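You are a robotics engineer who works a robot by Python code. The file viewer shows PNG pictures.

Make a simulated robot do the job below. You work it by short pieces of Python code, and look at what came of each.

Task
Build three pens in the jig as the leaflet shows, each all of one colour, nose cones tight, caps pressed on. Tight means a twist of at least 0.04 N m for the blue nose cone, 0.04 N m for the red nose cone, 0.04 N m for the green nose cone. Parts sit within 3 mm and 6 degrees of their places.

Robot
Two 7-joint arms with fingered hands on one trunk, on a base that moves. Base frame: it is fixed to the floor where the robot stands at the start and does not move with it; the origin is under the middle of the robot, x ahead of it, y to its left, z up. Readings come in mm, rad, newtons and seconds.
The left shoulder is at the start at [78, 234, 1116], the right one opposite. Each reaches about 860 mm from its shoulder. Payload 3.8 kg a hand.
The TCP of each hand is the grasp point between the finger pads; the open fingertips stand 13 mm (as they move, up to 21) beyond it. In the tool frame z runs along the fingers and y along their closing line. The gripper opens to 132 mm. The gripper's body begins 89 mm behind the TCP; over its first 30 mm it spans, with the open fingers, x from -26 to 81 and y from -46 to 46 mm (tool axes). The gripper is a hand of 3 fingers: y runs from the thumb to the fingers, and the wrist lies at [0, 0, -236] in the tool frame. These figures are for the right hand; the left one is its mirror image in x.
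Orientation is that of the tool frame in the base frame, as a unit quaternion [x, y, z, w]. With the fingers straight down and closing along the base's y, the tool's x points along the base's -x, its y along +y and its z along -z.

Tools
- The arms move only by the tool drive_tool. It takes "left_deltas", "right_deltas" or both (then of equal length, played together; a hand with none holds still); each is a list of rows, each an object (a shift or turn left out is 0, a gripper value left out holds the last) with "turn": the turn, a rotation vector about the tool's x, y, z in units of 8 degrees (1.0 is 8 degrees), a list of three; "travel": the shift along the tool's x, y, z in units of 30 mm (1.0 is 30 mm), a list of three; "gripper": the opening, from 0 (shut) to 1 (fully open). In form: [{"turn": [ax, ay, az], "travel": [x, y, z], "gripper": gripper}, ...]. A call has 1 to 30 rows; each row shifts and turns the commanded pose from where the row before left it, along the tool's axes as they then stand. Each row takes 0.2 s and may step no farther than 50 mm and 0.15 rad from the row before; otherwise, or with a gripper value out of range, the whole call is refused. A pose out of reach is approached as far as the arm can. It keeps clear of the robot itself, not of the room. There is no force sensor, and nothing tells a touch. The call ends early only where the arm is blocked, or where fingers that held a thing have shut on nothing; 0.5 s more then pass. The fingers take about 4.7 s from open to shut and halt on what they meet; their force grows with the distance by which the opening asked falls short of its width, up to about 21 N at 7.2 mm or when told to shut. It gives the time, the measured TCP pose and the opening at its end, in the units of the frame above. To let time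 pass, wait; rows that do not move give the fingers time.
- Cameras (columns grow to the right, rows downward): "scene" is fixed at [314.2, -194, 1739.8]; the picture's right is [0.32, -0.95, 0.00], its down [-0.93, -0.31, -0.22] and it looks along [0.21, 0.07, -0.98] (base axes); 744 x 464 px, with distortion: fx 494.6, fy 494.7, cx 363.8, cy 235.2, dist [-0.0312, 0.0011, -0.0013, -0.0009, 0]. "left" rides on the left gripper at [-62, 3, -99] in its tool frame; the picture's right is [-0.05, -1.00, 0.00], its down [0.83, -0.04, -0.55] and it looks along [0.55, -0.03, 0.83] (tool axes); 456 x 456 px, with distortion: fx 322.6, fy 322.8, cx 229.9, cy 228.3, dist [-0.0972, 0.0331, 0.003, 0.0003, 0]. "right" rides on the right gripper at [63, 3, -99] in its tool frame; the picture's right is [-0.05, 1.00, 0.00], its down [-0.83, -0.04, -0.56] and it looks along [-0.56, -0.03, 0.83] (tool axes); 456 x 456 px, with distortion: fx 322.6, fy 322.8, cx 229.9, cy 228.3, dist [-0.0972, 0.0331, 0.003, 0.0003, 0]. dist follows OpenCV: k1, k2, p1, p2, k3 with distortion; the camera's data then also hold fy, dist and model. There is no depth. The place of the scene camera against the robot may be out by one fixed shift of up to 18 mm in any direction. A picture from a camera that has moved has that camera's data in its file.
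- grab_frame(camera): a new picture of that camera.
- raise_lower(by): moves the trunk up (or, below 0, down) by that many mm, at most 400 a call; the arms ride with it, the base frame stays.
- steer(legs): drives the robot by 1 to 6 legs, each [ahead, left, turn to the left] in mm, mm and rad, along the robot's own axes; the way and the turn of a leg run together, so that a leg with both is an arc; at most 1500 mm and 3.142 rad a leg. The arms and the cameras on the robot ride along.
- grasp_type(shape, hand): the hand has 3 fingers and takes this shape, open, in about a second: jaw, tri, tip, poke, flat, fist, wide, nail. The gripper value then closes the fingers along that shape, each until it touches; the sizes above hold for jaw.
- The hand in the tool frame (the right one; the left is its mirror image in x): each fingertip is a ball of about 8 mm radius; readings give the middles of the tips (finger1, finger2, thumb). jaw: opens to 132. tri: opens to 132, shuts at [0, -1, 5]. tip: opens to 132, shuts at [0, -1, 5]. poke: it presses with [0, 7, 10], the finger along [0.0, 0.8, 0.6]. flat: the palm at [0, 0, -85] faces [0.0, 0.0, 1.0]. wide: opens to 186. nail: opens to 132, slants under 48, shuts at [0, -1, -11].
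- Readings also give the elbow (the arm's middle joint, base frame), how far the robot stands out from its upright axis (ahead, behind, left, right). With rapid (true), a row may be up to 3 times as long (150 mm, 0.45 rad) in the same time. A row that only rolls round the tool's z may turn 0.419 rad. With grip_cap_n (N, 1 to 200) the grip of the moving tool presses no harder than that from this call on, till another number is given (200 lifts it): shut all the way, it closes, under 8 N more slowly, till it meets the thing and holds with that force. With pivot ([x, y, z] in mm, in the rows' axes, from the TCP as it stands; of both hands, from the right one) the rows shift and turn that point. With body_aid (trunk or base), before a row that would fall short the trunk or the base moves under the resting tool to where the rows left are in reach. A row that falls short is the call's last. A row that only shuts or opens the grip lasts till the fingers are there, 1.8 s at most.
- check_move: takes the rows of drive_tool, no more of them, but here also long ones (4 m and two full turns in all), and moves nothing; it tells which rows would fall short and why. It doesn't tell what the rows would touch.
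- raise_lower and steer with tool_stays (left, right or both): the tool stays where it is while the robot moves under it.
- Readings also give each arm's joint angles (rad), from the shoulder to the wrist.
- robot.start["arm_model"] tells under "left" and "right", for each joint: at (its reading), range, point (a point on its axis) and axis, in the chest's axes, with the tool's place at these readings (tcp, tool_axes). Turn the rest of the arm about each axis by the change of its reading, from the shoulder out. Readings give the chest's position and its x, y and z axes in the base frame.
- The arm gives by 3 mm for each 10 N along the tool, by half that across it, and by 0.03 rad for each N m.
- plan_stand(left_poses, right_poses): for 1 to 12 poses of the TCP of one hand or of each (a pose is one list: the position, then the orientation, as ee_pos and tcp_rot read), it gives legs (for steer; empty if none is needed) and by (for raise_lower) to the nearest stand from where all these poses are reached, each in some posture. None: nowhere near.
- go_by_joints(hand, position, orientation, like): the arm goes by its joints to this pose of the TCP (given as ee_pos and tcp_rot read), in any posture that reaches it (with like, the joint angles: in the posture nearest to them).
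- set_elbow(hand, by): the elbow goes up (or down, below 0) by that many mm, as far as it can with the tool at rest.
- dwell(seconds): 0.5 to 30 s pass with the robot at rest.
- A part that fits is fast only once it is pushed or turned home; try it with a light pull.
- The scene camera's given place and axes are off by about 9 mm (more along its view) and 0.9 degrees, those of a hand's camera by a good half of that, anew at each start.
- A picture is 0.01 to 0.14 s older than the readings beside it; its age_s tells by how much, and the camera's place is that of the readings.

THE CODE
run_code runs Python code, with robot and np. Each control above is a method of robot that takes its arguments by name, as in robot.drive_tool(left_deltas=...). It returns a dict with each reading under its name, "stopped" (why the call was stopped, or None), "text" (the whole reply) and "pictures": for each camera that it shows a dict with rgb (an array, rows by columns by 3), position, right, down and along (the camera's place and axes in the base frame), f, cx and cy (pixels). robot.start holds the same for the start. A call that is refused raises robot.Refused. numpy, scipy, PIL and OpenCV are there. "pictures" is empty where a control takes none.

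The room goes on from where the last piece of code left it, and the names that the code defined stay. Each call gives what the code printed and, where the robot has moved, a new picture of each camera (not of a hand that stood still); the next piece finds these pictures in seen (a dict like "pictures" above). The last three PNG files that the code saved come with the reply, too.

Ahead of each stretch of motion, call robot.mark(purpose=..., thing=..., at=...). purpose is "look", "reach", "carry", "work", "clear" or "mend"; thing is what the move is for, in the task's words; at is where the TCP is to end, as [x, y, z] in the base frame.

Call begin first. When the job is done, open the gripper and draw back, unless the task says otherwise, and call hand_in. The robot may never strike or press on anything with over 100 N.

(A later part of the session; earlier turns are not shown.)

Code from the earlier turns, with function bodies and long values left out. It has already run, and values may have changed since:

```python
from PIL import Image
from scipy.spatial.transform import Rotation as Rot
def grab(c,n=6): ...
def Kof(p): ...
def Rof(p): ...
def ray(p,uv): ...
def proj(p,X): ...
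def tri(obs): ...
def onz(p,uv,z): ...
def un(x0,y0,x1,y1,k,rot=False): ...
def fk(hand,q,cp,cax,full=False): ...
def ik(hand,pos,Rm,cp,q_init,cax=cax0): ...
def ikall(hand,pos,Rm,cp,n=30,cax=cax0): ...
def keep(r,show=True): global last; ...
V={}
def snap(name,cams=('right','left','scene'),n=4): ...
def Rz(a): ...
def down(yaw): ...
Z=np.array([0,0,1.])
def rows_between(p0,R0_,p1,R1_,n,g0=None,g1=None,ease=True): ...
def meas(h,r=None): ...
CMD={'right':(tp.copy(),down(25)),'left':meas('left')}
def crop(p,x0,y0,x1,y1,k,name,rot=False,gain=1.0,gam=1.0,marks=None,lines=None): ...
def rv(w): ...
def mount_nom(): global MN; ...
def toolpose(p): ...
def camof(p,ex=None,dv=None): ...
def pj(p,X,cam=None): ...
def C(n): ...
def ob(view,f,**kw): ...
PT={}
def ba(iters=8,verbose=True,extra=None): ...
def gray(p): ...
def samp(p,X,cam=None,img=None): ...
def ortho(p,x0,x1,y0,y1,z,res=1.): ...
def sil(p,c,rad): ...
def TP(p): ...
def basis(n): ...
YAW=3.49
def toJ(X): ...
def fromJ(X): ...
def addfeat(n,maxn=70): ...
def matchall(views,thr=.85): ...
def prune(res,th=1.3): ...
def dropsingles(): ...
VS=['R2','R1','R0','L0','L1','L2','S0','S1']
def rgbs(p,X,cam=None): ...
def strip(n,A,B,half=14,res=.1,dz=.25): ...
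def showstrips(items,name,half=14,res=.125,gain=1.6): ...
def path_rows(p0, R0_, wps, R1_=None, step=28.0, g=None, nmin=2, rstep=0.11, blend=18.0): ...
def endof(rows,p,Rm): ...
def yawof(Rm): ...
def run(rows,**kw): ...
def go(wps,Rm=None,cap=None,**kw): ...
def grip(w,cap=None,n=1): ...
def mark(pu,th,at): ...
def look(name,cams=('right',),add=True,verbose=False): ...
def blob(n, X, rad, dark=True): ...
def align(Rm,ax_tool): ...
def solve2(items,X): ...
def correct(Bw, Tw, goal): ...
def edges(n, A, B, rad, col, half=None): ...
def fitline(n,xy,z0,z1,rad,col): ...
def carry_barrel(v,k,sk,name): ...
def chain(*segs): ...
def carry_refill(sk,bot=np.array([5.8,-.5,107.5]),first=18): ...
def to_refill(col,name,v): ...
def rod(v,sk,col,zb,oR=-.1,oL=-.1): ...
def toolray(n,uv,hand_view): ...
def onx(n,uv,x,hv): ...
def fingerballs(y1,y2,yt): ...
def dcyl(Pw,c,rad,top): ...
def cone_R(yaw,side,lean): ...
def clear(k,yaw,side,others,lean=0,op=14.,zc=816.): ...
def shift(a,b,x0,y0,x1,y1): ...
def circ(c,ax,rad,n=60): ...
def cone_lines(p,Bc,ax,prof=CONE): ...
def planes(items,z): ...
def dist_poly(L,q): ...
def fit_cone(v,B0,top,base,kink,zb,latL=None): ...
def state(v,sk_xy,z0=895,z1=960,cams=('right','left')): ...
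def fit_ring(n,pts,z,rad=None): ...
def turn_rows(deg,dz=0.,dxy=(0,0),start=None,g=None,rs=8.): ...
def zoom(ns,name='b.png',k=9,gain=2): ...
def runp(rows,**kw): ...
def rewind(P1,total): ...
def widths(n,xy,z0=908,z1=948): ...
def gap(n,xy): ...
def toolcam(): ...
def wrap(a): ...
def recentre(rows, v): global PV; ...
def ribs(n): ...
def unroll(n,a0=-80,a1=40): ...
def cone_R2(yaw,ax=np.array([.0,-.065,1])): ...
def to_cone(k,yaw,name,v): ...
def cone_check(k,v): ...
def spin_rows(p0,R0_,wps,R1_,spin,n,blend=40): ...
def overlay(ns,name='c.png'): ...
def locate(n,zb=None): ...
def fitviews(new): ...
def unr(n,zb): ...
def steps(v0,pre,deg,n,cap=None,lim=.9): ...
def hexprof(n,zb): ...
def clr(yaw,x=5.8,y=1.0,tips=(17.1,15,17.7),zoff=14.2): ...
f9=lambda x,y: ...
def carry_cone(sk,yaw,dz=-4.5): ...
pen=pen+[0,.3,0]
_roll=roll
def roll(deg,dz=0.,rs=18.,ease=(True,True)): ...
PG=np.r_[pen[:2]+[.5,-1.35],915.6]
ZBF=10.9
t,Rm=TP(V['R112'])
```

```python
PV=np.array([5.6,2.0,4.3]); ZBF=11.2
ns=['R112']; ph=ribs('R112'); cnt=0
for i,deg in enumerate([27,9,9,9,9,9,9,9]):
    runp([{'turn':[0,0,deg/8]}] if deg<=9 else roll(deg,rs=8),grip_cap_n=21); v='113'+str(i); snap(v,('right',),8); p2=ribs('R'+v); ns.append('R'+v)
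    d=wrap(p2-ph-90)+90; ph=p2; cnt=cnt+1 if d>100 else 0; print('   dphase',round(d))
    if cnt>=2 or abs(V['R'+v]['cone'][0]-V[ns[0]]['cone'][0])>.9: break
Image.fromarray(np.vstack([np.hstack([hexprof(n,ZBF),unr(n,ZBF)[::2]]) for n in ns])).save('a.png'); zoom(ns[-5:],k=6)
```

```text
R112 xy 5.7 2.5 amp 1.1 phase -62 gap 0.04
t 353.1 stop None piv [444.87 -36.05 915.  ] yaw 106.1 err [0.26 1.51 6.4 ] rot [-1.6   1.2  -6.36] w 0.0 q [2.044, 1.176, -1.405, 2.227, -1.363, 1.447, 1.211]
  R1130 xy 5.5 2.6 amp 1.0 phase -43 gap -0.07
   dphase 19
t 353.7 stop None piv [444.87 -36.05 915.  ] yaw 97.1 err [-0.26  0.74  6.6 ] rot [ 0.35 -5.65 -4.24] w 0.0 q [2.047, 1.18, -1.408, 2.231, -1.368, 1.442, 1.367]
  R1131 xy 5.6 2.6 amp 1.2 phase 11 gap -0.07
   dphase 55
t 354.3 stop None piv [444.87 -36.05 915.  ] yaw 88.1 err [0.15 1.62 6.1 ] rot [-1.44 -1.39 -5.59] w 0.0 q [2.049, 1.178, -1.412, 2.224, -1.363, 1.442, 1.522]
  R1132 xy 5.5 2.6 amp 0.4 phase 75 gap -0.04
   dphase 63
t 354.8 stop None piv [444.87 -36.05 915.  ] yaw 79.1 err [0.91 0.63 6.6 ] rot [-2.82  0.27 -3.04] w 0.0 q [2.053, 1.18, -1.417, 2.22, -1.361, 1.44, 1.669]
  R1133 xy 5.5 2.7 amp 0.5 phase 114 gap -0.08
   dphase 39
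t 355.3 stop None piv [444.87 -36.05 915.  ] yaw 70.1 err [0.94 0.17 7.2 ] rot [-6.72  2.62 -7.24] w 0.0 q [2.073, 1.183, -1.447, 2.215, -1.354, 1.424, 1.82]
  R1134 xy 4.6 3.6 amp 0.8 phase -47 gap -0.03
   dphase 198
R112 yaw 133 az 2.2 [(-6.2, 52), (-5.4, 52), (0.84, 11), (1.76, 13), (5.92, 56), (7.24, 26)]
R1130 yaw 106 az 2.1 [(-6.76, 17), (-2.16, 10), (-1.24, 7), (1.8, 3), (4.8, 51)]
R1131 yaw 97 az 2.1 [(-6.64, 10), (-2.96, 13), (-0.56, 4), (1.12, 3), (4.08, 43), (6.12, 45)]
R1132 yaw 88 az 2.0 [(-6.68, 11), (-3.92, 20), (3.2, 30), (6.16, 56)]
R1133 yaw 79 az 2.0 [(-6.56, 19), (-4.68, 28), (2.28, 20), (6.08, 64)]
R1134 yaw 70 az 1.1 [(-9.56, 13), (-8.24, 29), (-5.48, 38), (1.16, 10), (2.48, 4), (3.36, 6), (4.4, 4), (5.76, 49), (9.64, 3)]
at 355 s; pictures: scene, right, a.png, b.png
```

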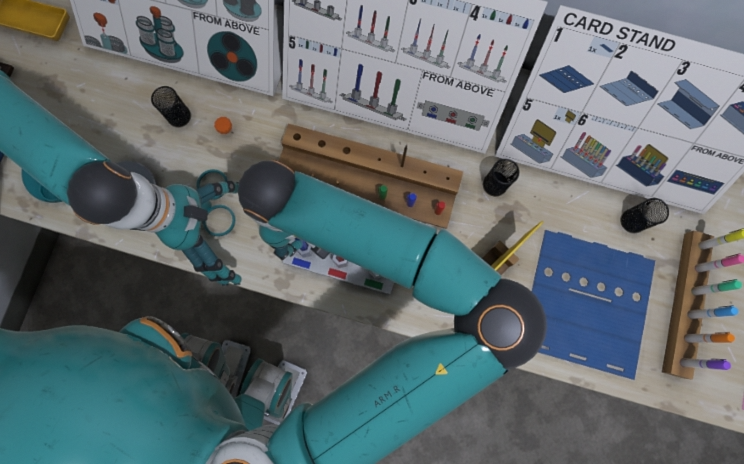

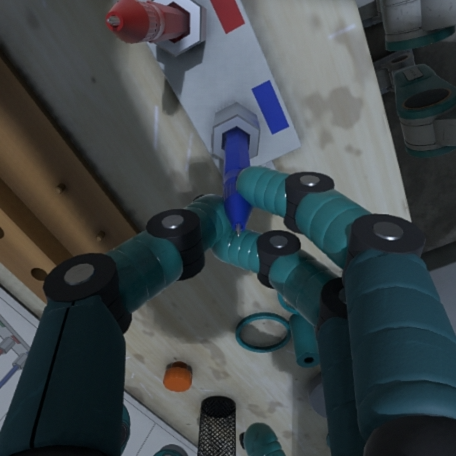

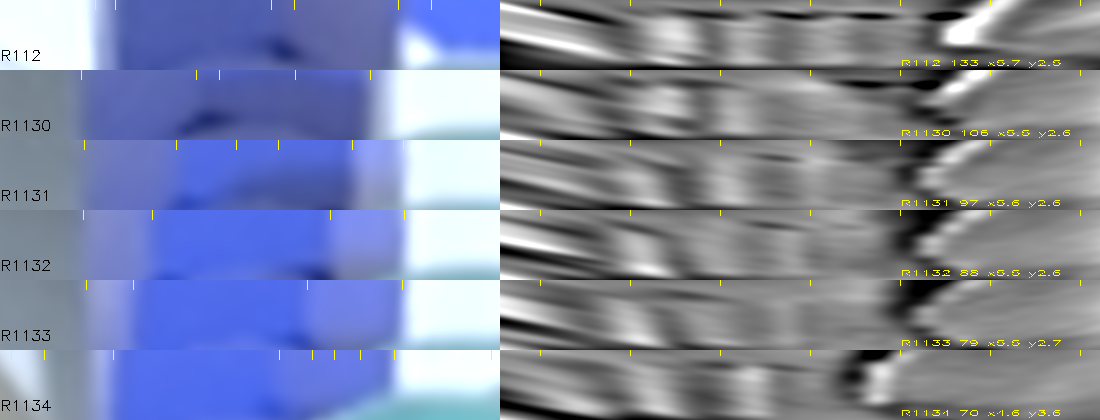

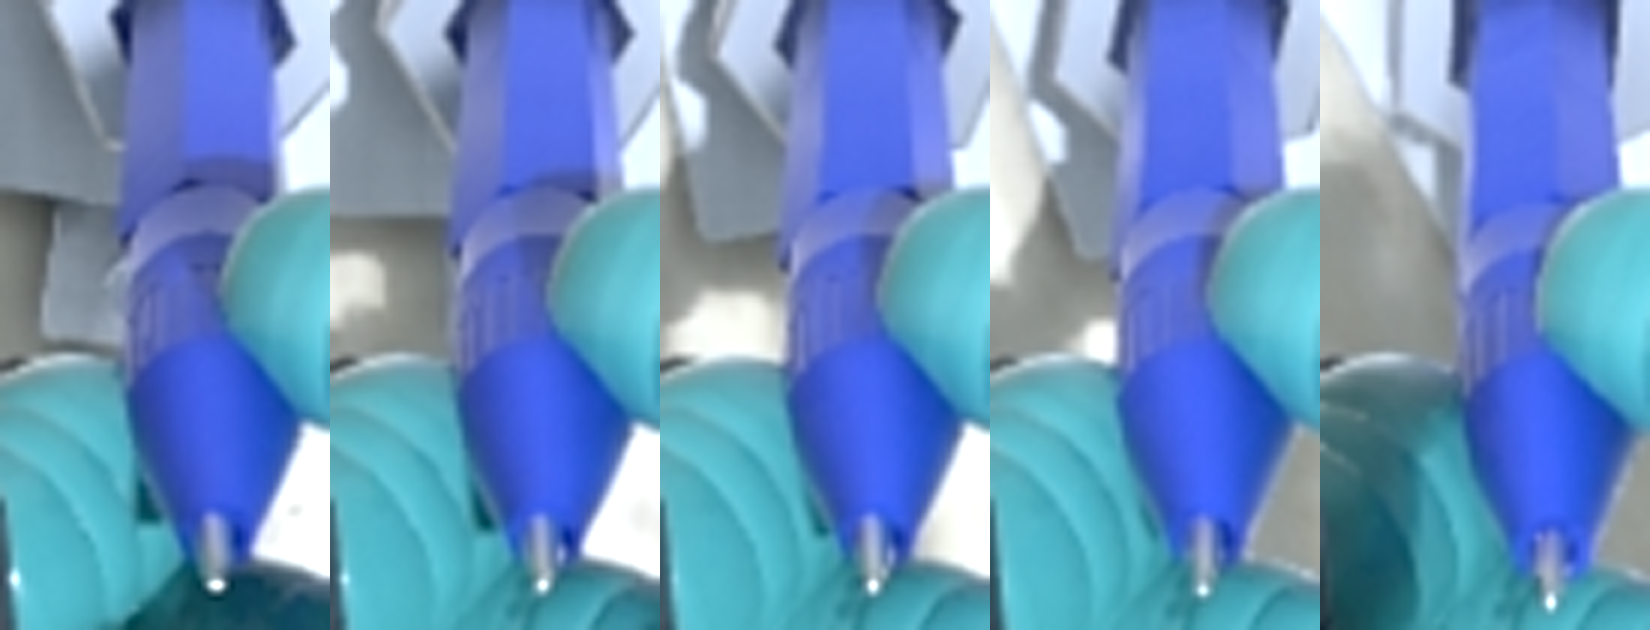

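```python
runp([{'travel':[-1.0/30,.9/30,0],'turn':[0,0,2/8]},{'turn':[0,0,7/8]}]); snap('114',('right',),8); ribs('R114'); ns.append('R114')
Image.fromarray(np.vstack([np.hstack([hexprof(n,ZBF),unr(n,ZBF)[::2]]) for n in ns[-4:]])).save('a.png'); zoom(ns[-3:],k=7)
```

```text
t 356.2 stop None piv [444.36 -34.8  915.  ] yaw 61.1 err [-0.12 -1.43  6.7 ] rot [-2.74  0.71 -6.67] w 0.0 q [2.075, 1.185, -1.45, 2.22, -1.358, 1.421, 1.979]
  R114 xy 4.5 2.7 amp 2.7 phase 136 gap -0.05
R1132 yaw 88 az 2.0 [(-6.68, 11), (-3.92, 20), (3.2, 30), (6.16, 56)]
R1133 yaw 79 az 2.0 [(-6.56, 19), (-4.68, 28), (2.28, 20), (6.08, 64)]
R1134 yaw 70 az 1.1 [(-9.56, 13), (-8.24, 29), (-5.48, 38), (1.16, 10), (2.48, 4), (3.36, 6), (4.4, 4), (5.76, 49), (9.64, 3)]
R114 yaw 61 az 2.0 [(-8.8, 21), (-5.6, 27), (0.64, 3), (1.76, 6), (3.36, 14), (5.8, 43), (8.8, 3)]
at 356 s; pictures: scene, right, a.png, b.png
```

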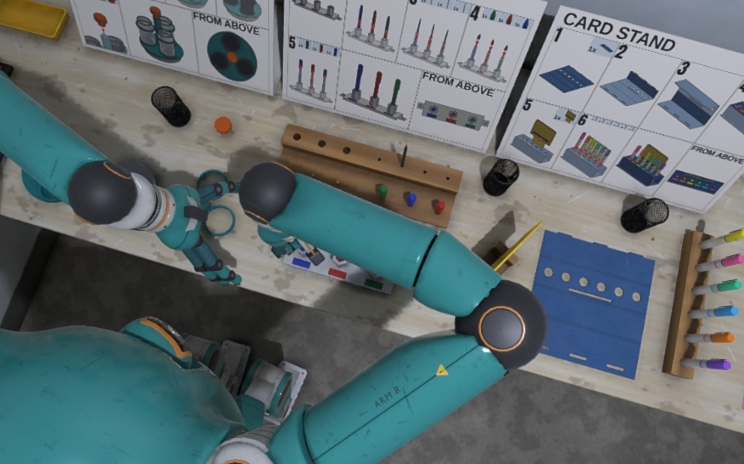

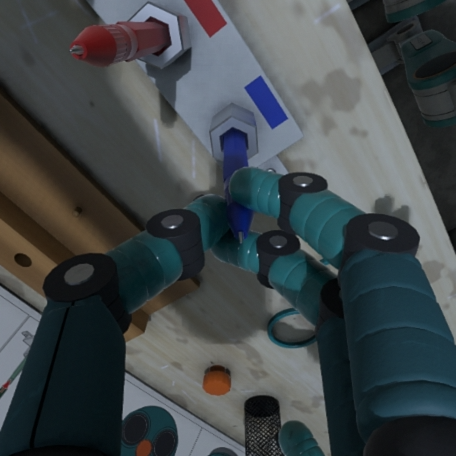

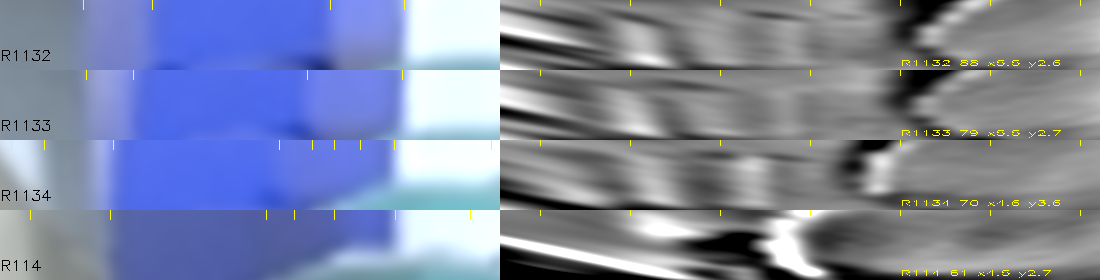

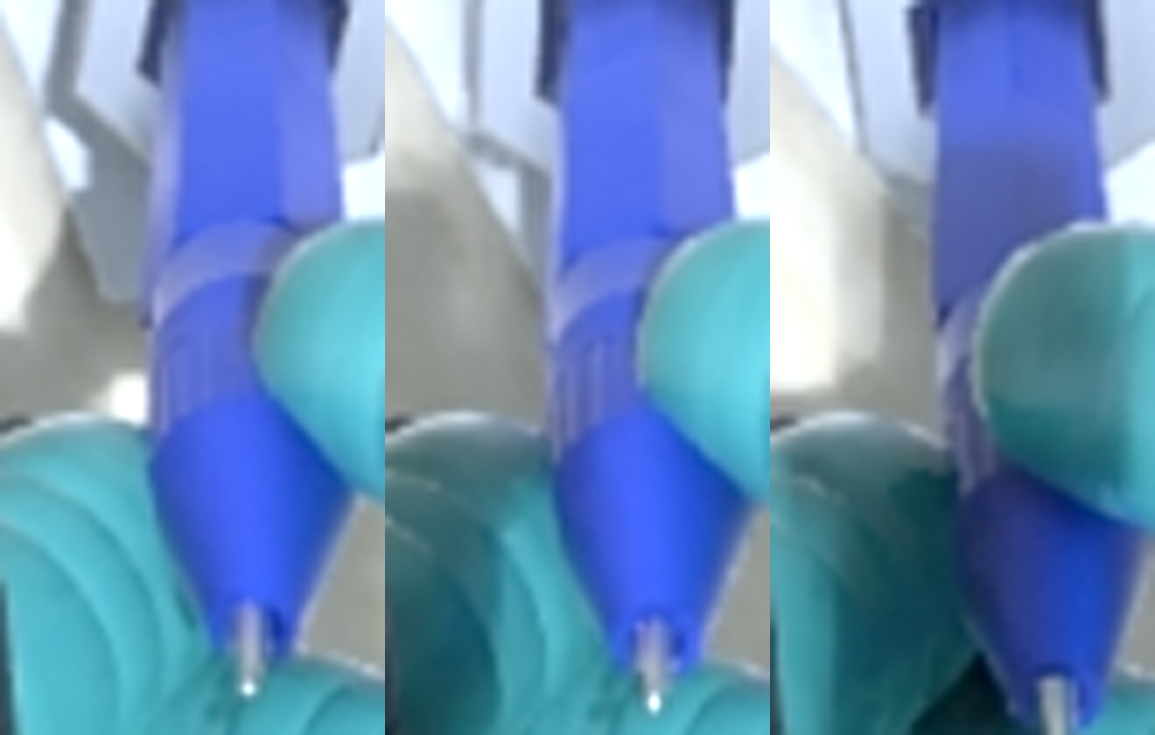

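```python
mark('clear','blue nose cone',CMD['right'][0]+[0,0,7])
grip(19,n=2); snap('115',('right','left'),8); ribs('R115'); hexprof('R115',ZBF); zoom(['R114','R115'])
def fitviews(new,pr=True):
    mount_nom()
    for v in new:
        if v not in VS: VS.append(v)
    matchall(VS); dropsingles(); res=ba(4,False); prune(res); dropsingles(); res=ba(4,False)
    for v in new:
        t,Rm=TP(V[v]); c,Rc=V[v]['r']['cmd']; q=V[v]['r']['right_joint angles']
        print(v,'n',len(res[v][0]) if v in res else 0,'yaw',round(yawof(Rc)%360),'err',t-c,'rot',1e3*Rot.from_matrix(Rm@Rc.T).as_rotvec(),q[-1])
fitviews(['R670','R671','R680','R690','R691','R692','R70','R71']+['R72%d'%i for i in range(7)]+['R93','R94','R950','R951','R952','R960','R961','R962','R97']+['R113%d'%i for i in range(5)]+['R114','R115'])
```

```text
t 357.7 stop None cmd [448.82 -30.87 919.3 ] err [0.28 0.67 6.5 ] rot [-0.71 -2.74 -6.67] w 19.8 q [2.077, 1.182, -1.449, 2.218, -1.356, 1.419, 1.983]
  tips [[11.5, 18.2, 5.2], [-11.9, 17.0, 5.1], [-0.2, -18.9, 5.2]]
  R115 xy 6.6 1.1 amp 1.9 phase -73 gap -0.05
R115 yaw 61 az 3.6 [(-9.64, 6), (-7.44, 6), (-6.04, 48), (-1.72, 7), (-0.12, 6), (5.44, 95)]
R670 n 9 yaw 177 err [0.79 1.45 1.47] rot [ 2.31 -4.34 -6.21] -0.466
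R671 n 9 yaw 150 err [0.57 1.44 1.35] rot [-1.64 -5.42 -1.57] 0.016
R680 n 20 yaw 123 err [0.91 0.76 0.84] rot [ 0.58 -2.35  0.26] 0.483
R690 n 18 yaw 99 err [0.45 0.8  0.75] rot [-2.18 -2.45 -0.42] 0.901
R691 n 27 yaw 75 err [0.52 2.7  1.56] rot [2.28 2.96 0.14] 1.311
R692 n 32 yaw 51 err [0.9  3.29 1.91] rot [ 5.36 -1.14 -3.87] 1.724
R70 n 33 yaw 51 err [0.03 1.01 1.55] rot [ 2.92 -1.21 -3.54] 1.719
R71 n 27 yaw 51 err [0.38 1.26 1.63] rot [ 3.08  0.1  -2.76] 1.719
R720 n 31 yaw 44 err [0.16 0.85 1.42] rot [ 2.96 -0.53  2.45] 1.833
R721 n 33 yaw 37 err [0.54 0.89 1.13] rot [ 3.72  1.58 -3.46] 1.96
R722 n 38 yaw 30 err [0.26 1.29 1.3 ] rot [ 3.15  1.67 -1.33] 2.077
R723 n 34 yaw 23 err [0.16 1.01 1.04] rot [4.91 1.78 2.75] 2.194
R724 n 35 yaw 16 err [0.37 1.45 0.77] rot [4.1  2.2  0.41] 2.314
R725 n 30 yaw 9 err [0.98 1.   0.76] rot [5.02 3.75 3.42] 2.426
R726 n 26 yaw 2 err [0.73 0.78 0.87] rot [-0.04 -2.36  1.71] 2.555
R93 n 31 yaw 60 err [-0.12  1.16  4.9 ] rot [2.78 0.44 0.19] 1.799
R94 n 29 yaw 60 err [0.55 1.16 4.01] rot [ 3.33  2.29 -2.57] 1.805
R950 n 32 yaw 53 err [0.   1.6  3.71] rot [3.34 2.96 2.03] 1.918
R951 n 33 yaw 46 err [-0.27  1.42  4.43] rot [ 2.11 -3.51 -5.21] 2.049
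R952 n 29 yaw 39 err [0.1  0.89 4.4 ] rot [ 3.19 -3.08  0.76] 2.161
R960 n 32 yaw 30 err [0.1  1.51 4.28] rot [ 1.67 -1.76  2.14] 2.313
R961 n 33 yaw 21 err [0.5  1.74 4.3 ] rot [ 2.51 -0.11 -1.11] 2.463
R962 n 31 yaw 12 err [1.66 3.37 4.51] rot [ 1.8  -6.43 -3.92] 2.628
R97 n 30 yaw 12 err [-0.59  1.64  3.68] rot [-2.94 -3.41 -2.92] 2.628
R1130 n 15 yaw 106 err [0.26 1.54 6.64] rot [-3.28  2.06 -5.9 ] 1.211
R1131 n 12 yaw 97 err [0.23 1.   6.53] rot [-0.26 -4.89 -3.13] 1.367
R1132 n 11 yaw 88 err [0.21 1.29 6.41] rot [-2.94 -1.68 -7.07] 1.522
R1133 n 16 yaw 79 err [0.46 1.15 6.27] rot [-2.44  0.25 -1.01] 1.669
R1134 n 20 yaw 70 err [0.58 0.26 6.86] rot [-5.51  1.68 -6.47] 1.82
R114 n 25 yaw 61 err [-0.3  -0.96  6.13] rot [-3.13 -0.2  -7.73] 1.979
R115 n 25 yaw 61 err [0.05 1.43 7.32] rot [-0.7  -1.95 -6.65] 1.983
at 358 s; pictures: scene, right, b.png
```

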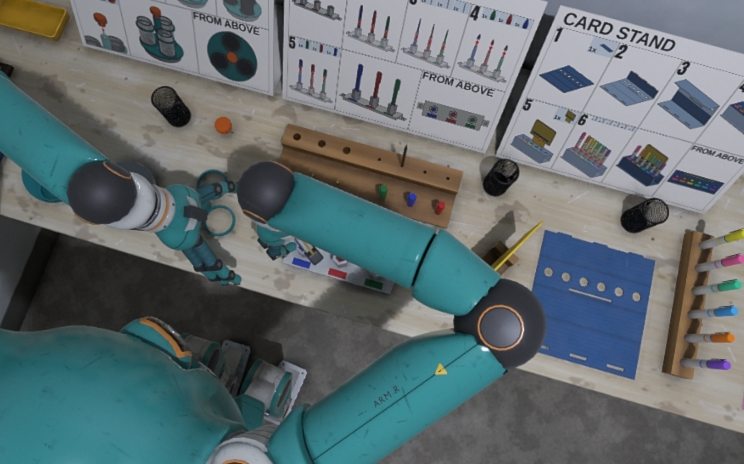

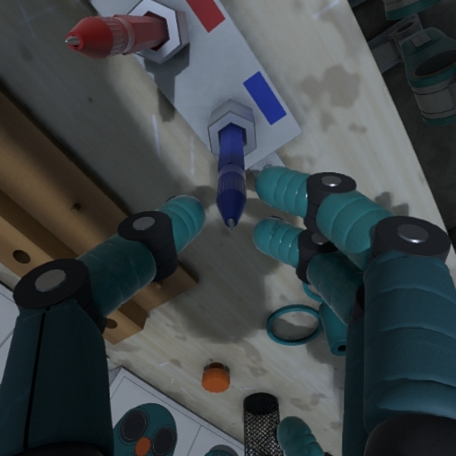

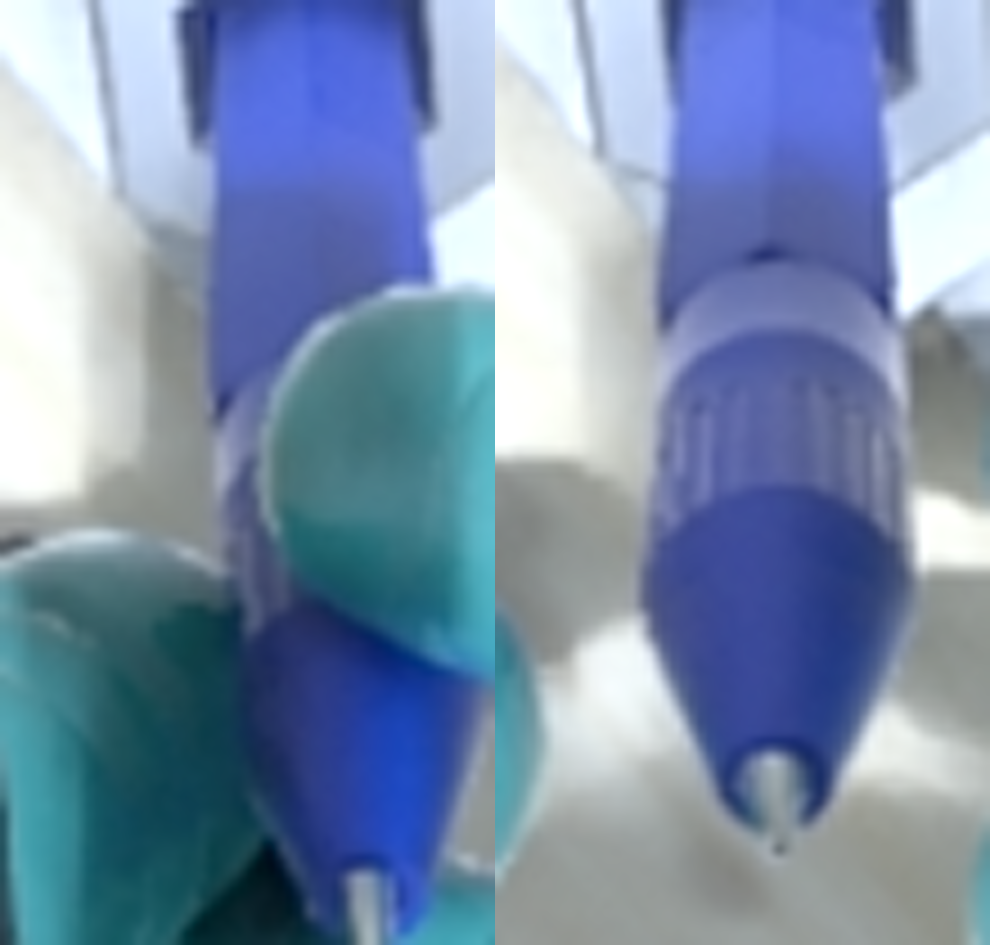

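```python
CAP={'g':np.array([592.,-133,857]),'b':np.array([595.,-188,857]),'r':np.array([598.,-243,857])}
def capviews(k):
    out=[]
    for n in VS:
        if V[n]['cam']=='scene': continue
        cam=camof(V[n]); X=np.array([np.r_[CAP[k][:2],z] for z in np.linspace(812,855,12)])
        if (((X-cam[0])@cam[1])[:,2]<40).any(): continue
        uv=pj(V[n],X,cam)
        if (uv<8).any() or (uv>447).any(): continue
        a=V[n].get('avg',V[n]['rgb']).astype(float)[uv[:,1].astype(int),uv[:,0].astype(int)]; i='rgb'.index(k); o=np.delete(a,i,1).max(1)
        fr=(a[:,i]>(1.7 if k=='r' else 1.25)*o).mean()
        if fr>.85: d=cam[0]-X[6]; out.append((n,int(np.linalg.norm(d)),int(np.degrees(np.arctan2(d[1],d[0]))),int(np.degrees(np.arcsin(d[2]/np.linalg.norm(d))))))
    return sorted(out,key=lambda x:x[1])
for k in 'gbr': print(k,capviews(k))
```

```text
g [('R98', 157, 45, 50), ('R20', 189, -40, 78), ('R21', 190, -40, 78), ('R22', 202, -39, 78), ('R28', 221, -72, 57), ('R690', 257, -143, 49), ('R94', 262, -172, 47), ('R13', 264, -169, 49), ('R93', 265, -173, 48), ('R950', 266, -174, 47), ('R881', 269, -174, 47), ('R691', 269, -148, 47), ('R78', 270, 149, 52), ('R951', 270, -176, 46), ('R12', 272, -169, 50), ('R890', 272, -176, 46), ('R721', 281, -158, 43), ('R725', 281, -166, 43), ('R97', 281, 174, 43), ('R722', 282, -160, 43), ('R723', 282, -162, 43), ('R724', 282, -164, 43), ('R80', 285, 172, 45), ('R85', 285, 170, 43), ('R92', 287, 171, 43), ('R77', 292, 149, 55), ('R25', 349, -176, 58), ('R24', 355, -176, 59), ('R39', 362, 162, 57), ('R23', 366, -177, 58), ('R38', 373, 162, 56), ('L10', 396, 128, 28), ('L13', 396, 128, 28), ('L17', 396, 127, 28), ('L18', 396, 128, 28), ('L20', 396, 127, 28), ('L21', 396, 127, 28), ('L24', 396, 127, 28), ('L25', 396, 127, 28), ('L28',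 396, 127, 28), ('L31', 396, 127, 28), ('L32', 396, 128, 28), ('L35', 396, 127, 28), ('L39', 396, 127, 28), ('L41', 396, 127, 28), ('L42', 396, 127, 28), ('L46', 396, 128, 28), ('L47', 396, 127, 28), ('L49', 396, 128, 27), ('L50', 396, 127, 28), ('L55', 396, 128, 28), ('L58', 396, 127, 28), ('L61', 396, 127, 28), ('L70', 396, 128, 28), ('L77', 396, 128, 28), ('L78', 396, 128, 28), ('L85', 396, 128, 28), ('L101', 396, 128, 28), ('L102', 396, 127, 28), ('L103', 396, 127, 28), ('L104', 396, 127, 28), ('L105', 396, 127, 28), ('L2', 397, 128, 28), ('L7', 397, 128, 28), ('L8', 397, 128, 28), ('L9', 397, 128, 28), ('L12', 397, 128, 28), ('L14', 397, 128, 28), ('L19', 397, 128, 28), ('L23', 397, 128, 28), ('L38', 397, 128, 28), ('L43', 397, 127, 28), ('L44', 397, 127, 28), ('L48', 397, 127, 27), ('L51', 397, 127, 28), ('L52', 397, 127, 28), ('L53', 397, 128, 28), ('L54', 397, 128, 28), ('L57', 397, 127, 28), ('L73', 397, 127, 28), ('L79', 397, 128, 28), ('L80', 397, 128, 28), ('L98', 397, 127, 28), ('R1', 486, 175, 52), ('R0', 529, -167, 47)]
b [('R28', 198, -60, 69), ('R35', 216, -70, 59), ('R19', 237, -164, 41), ('R691', 257, -165, 50), ('R47', 259, 151, 54), ('R18', 265, -163, 48), ('R692', 269, -171, 47), ('R71', 269, -170, 46), ('R70', 270, -170, 46), ('R17', 277, -165, 49), ('R724', 279, 179, 44), ('R725', 279, 177, 44), ('R952', 279, 166, 44), ('R46', 280, 149, 58), ('R726', 280, 175, 43), ('R57', 281, 173, 44), ('R891', 281, 165, 44), ('R54', 284, 175, 45), ('R960', 284, 164, 43), ('R892', 285, 164, 43), ('R79', 287, 136, 45), ('R78', 293, 136, 46), ('R86', 301, 147, 40), ('R77', 314, 136, 49), ('R110', 321, 144, 37), ('R105', 322, 146, 39), ('R107', 325, 145, 38), ('R25', 353, 166, 57), ('R32', 356, -172, 58), ('R24', 359, 166, 58), ('R31', 366, -173, 58), ('R23', 371,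 166, 57), ('L2', 438, 123, 25), ('L7', 438, 123, 25), ('L8', 438, 123, 25), ('L9', 438, 123, 25), ('L10', 438, 123, 25), ('L12', 438, 123, 25), ('L13', 438, 123, 25), ('L14', 438, 123, 25), ('L17', 438, 123, 25), ('L18', 438, 123, 25), ('L19', 438, 123, 25), ('L20', 438, 123, 25), ('L21', 438, 123, 25), ('L23', 438, 123, 25), ('L24', 438, 123, 25), ('L25', 438, 123, 25), ('L28', 438, 123, 25), ('L31', 438, 123, 25), ('L32', 438, 123, 25), ('L35', 438, 123, 25), ('L38', 438, 123, 25), ('L39', 438, 123, 25), ('L41', 438, 123, 25), ('L42', 438, 123, 25), ('L43', 438, 123, 25), ('L44', 438, 123, 25), ('L46', 438, 123, 25), ('L47', 438, 123, 25), ('L48', 438, 123, 25), ('L49', 438, 123, 25), ('L50', 438, 123, 25), ('L51', 438, 123, 25), ('L52', 438, 123, 25), ('L53', 438, 123, 25), ('L54', 438, 123, 25), ('L55', 438, 123, 25), ('L57', 438, 123, 25), ('L58', 438, 123, 25), ('L61', 438, 123, 25), ('L70', 438, 123, 25), ('L73', 438, 123, 25), ('L77', 438, 123, 25), ('L78', 438, 123, 25), ('L79', 438, 123, 25), ('L80', 438, 123, 25), ('L85', 438, 123, 25), ('L98', 438, 123, 25), ('L101', 438, 123, 25), ('L102', 438, 123, 25), ('L103', 438, 123, 25), ('L104', 438, 123, 25), ('L105', 438, 123, 25), ('R1', 494, 164, 51), ('R0', 526, -176, 47)]
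r [('R35', 195, -55, 72), ('R720', 274, 171, 45), ('R721', 277, 169, 44), ('R47', 280, 136, 48), ('R57', 293, 158, 41), ('R54', 295, 160, 43), ('R46', 300, 134, 52), ('R900', 312, 149, 39), ('R962', 313, 147, 38), ('R86', 329, 137, 36), ('R32', 358, 170, 58), ('R31', 369, 170, 58), ('R23', 383, 152, 54), ('L2', 482, 119, 22), ('L7', 482, 119, 22), ('L8', 482, 119, 22), ('L10', 482, 119, 22), ('L12', 482, 119, 22), ('L13', 482, 119, 22), ('L17', 482, 119, 22), ('L18', 482, 119, 22), ('L19', 482, 119, 22), ('L20', 482, 119, 22), ('L21', 482, 119, 22), ('L23', 482, 119, 22), ('L24', 482, 119, 22), ('L25', 482, 119, 22), ('L28', 482, 119, 22), ('L31', 482, 119, 22), ('L32', 482, 119, 22), ('L35', 482, 119, 22), ('L38', 482, 119, 22), ('L39', 482, 119, 22), ('L41', 482, 119, 22), ('L42', 482, 119, 22), ('L43', 482, 119, 22), ('L44', 482, 119, 22), ('L46', 482, 119, 22), ('L47', 482, 119, 22), ('L48', 482, 119, 22), ('L49', 482, 119, 22), ('L50', 482, 119, 22), ('L51', 482, 119, 22), ('L52', 482, 119, 22), ('L53', 482, 119, 22), ('L54', 482, 119, 22), ('L55', 482, 119, 22), ('L57', 482, 119, 22), ('L58', 482, 119, 22), ('L61', 482, 119, 22), ('L70', 482, 119, 22), ('L73', 482, 119, 22), ('L77', 482, 119, 22), ('L78', 482, 119, 22), ('L79', 482, 119, 22), ('L80', 482, 119, 22), ('L85', 482, 119, 22), ('L98', 482, 119, 22), ('L101', 482, 119, 22), ('L102', 482, 119, 22), ('L14', 483, 119, 22), ('R1', 507, 155, 49), ('R0', 529, 174, 47)]
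at 358 s; pictures: none, as the robot has not moved
```

```python
CV={'g':['R98','R20','R28','R690','R94','R78','R85','L105'],'b':['R28','R35','R19','R691','R47','R724','R79','L105'],'r':['R35','R720','R721','R47','R57','R962','R86','L102']}
for k,f in zip('gbr',['a.png','b.png','c.png']):
    showstrips([(n,np.r_[CAP[k][:2],790],np.r_[CAP[k][:2],880]) for n in CV[k]],f,half=14,res=.125,gain=2.3)
```

```text
at 358 s; pictures: a.png, b.png, c.png
```

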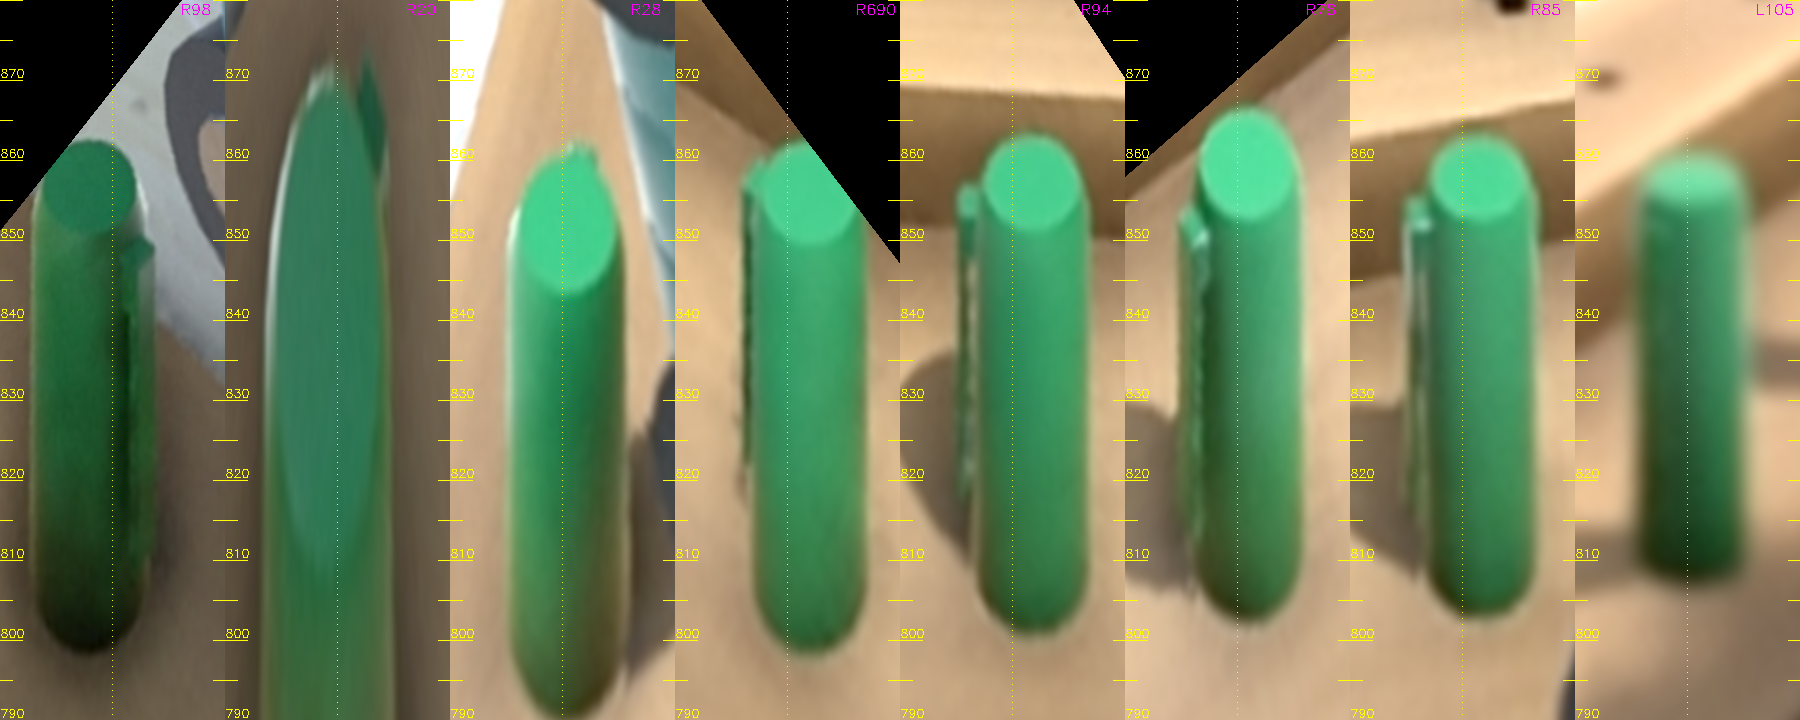

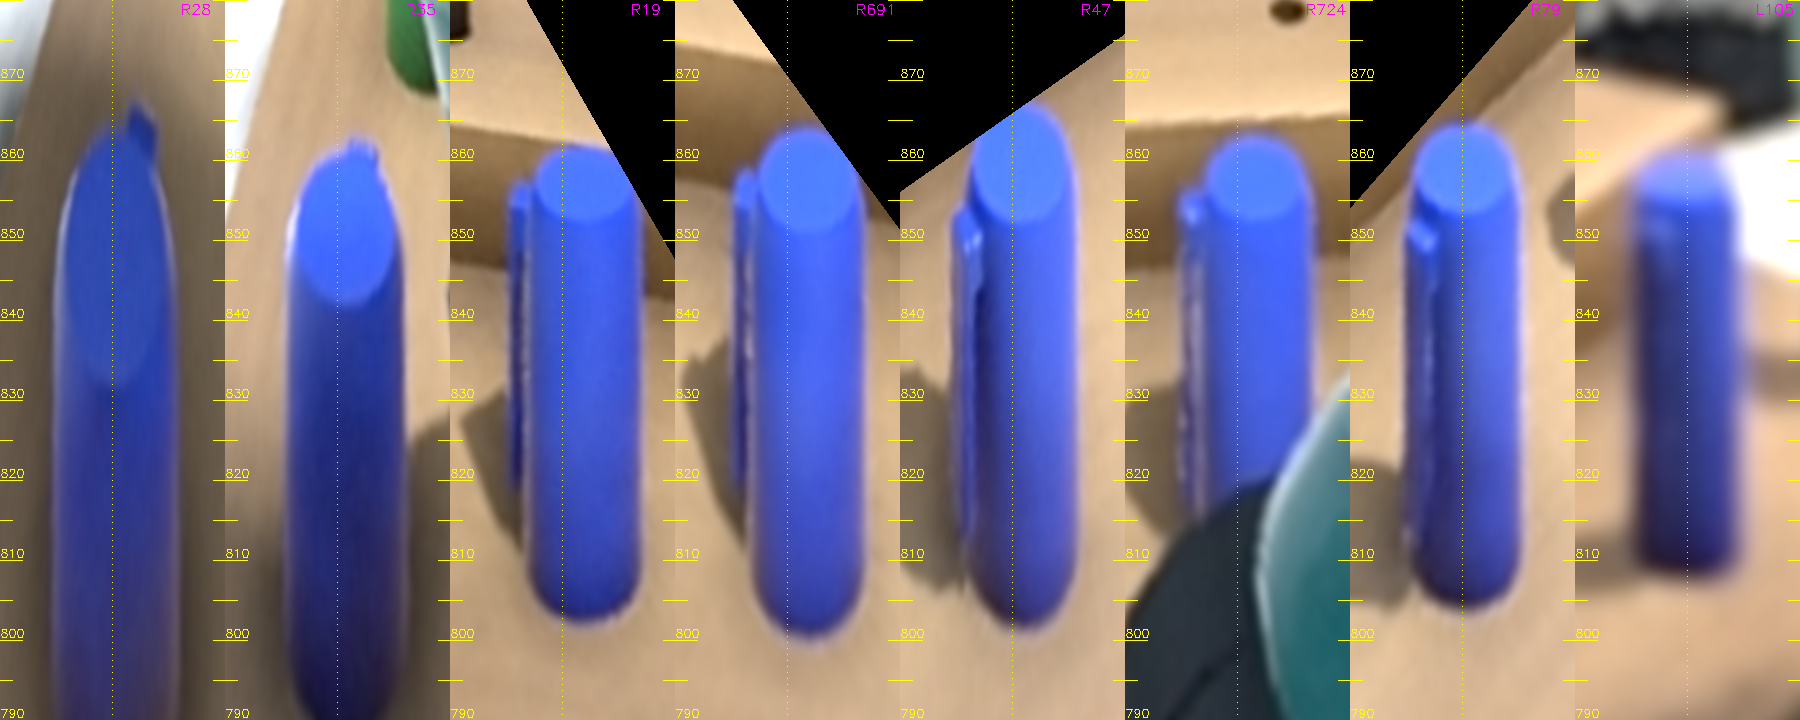

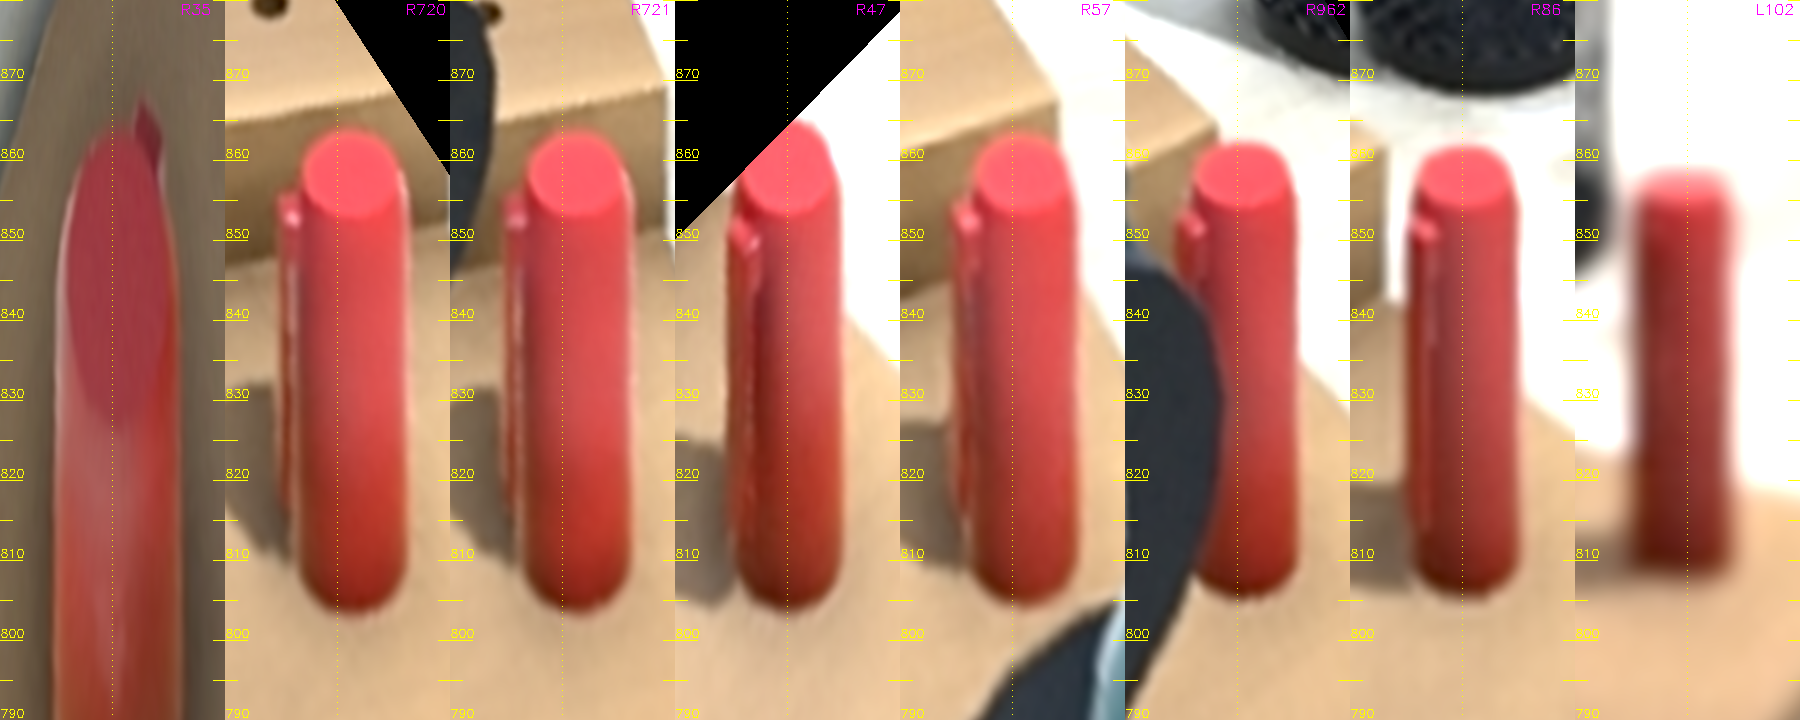

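```python
SP={'g':[(88,187),(103,325),(117,221),(133,193),(131,182),(122,163),(129,177)],'b':[(113,255),(119,227),(131,184),(132,180),(120,163),(128,178),(112,168)],'r':[(116,272),(125,173),(125,173),(111,167),(121,172),(117,175),(113,176)]}
CAP0={k:v.copy() for k,v in CAP.items()}; CO={}
for k in 'gbr':
    obs=[]
    for n,(x,y) in zip(CV[k],SP[k]):
        u=np.cross(CAP0[k]-camof(V[n])[0],Z); u/=np.linalg.norm(u); X=np.r_[CAP0[k][:2],880-y*.125]+u*(x-112)*.125; obs.append((n,pj(V[n],X)))
    CO[k]=obs; X,res=tri([(C(n),uv) for n,uv in obs]); CAP[k]=X; print(k,X,np.abs(res).max(),toJ(X))
print(YAW,[ (k,PT[k]) for k in('sb','sr','sg','nb')])
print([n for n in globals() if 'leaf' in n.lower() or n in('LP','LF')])
import os; print(os.getcwd(),os.listdir('.'))
Image.fromarray(np.vstack([np.hstack([crop(V[n],0,0,456,456,1,None,rot=True,gain=1.4) for n in r_]) for r_ in(['R0','R1','R85','R19'],['R107','R17','R25','R32'])])).save('a.png')
```

```text
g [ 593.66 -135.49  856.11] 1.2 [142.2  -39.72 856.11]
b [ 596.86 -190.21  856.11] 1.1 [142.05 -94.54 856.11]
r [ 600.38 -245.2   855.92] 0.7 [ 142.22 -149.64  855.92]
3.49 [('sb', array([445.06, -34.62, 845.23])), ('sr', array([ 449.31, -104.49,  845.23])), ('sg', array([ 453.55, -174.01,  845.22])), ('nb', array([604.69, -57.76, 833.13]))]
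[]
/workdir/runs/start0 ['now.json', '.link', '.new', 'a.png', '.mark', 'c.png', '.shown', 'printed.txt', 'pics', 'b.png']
at 358 s; pictures: a.png
```

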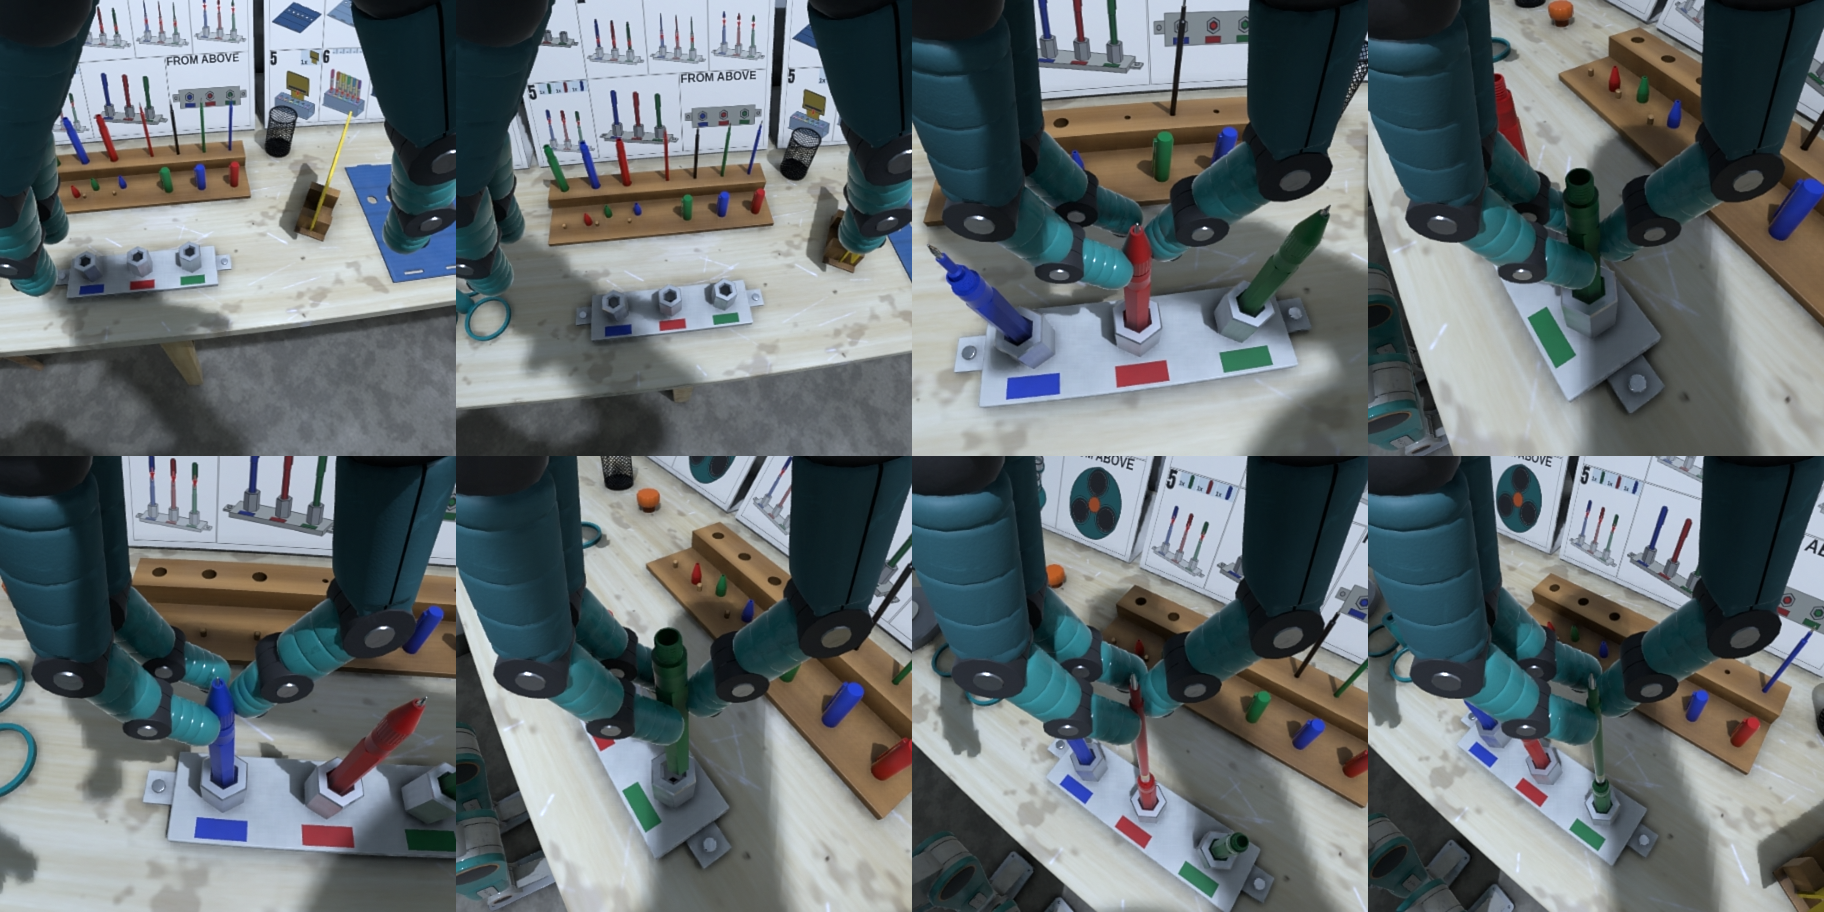

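```python
def rc(n,x0,y0,x1,y1,k,g=1.4): return crop(V[n],456-x1,456-y1,456-x0,456-y0,k,None,rot=True,gain=g)
A=rc('R85',235,0,355,55,12); B=rc('R0',165,75,255,120,16); Cc=rc('R1',220,95,310,140,16)
Image.fromarray(np.vstack([A,B,Cc])).save('a.png')
Image.fromarray(np.hstack([rc('R0',85,60,175,140,9),rc('R1',135,80,225,160,9)])).save('b.png')
snap('115s',('scene',),8)
Image.fromarray(crop(V['S115s'],280,30,500,140,7,None,gain=1.2)).save('c.png')
```

```text
at 358 s; pictures: b.png, c.png
```

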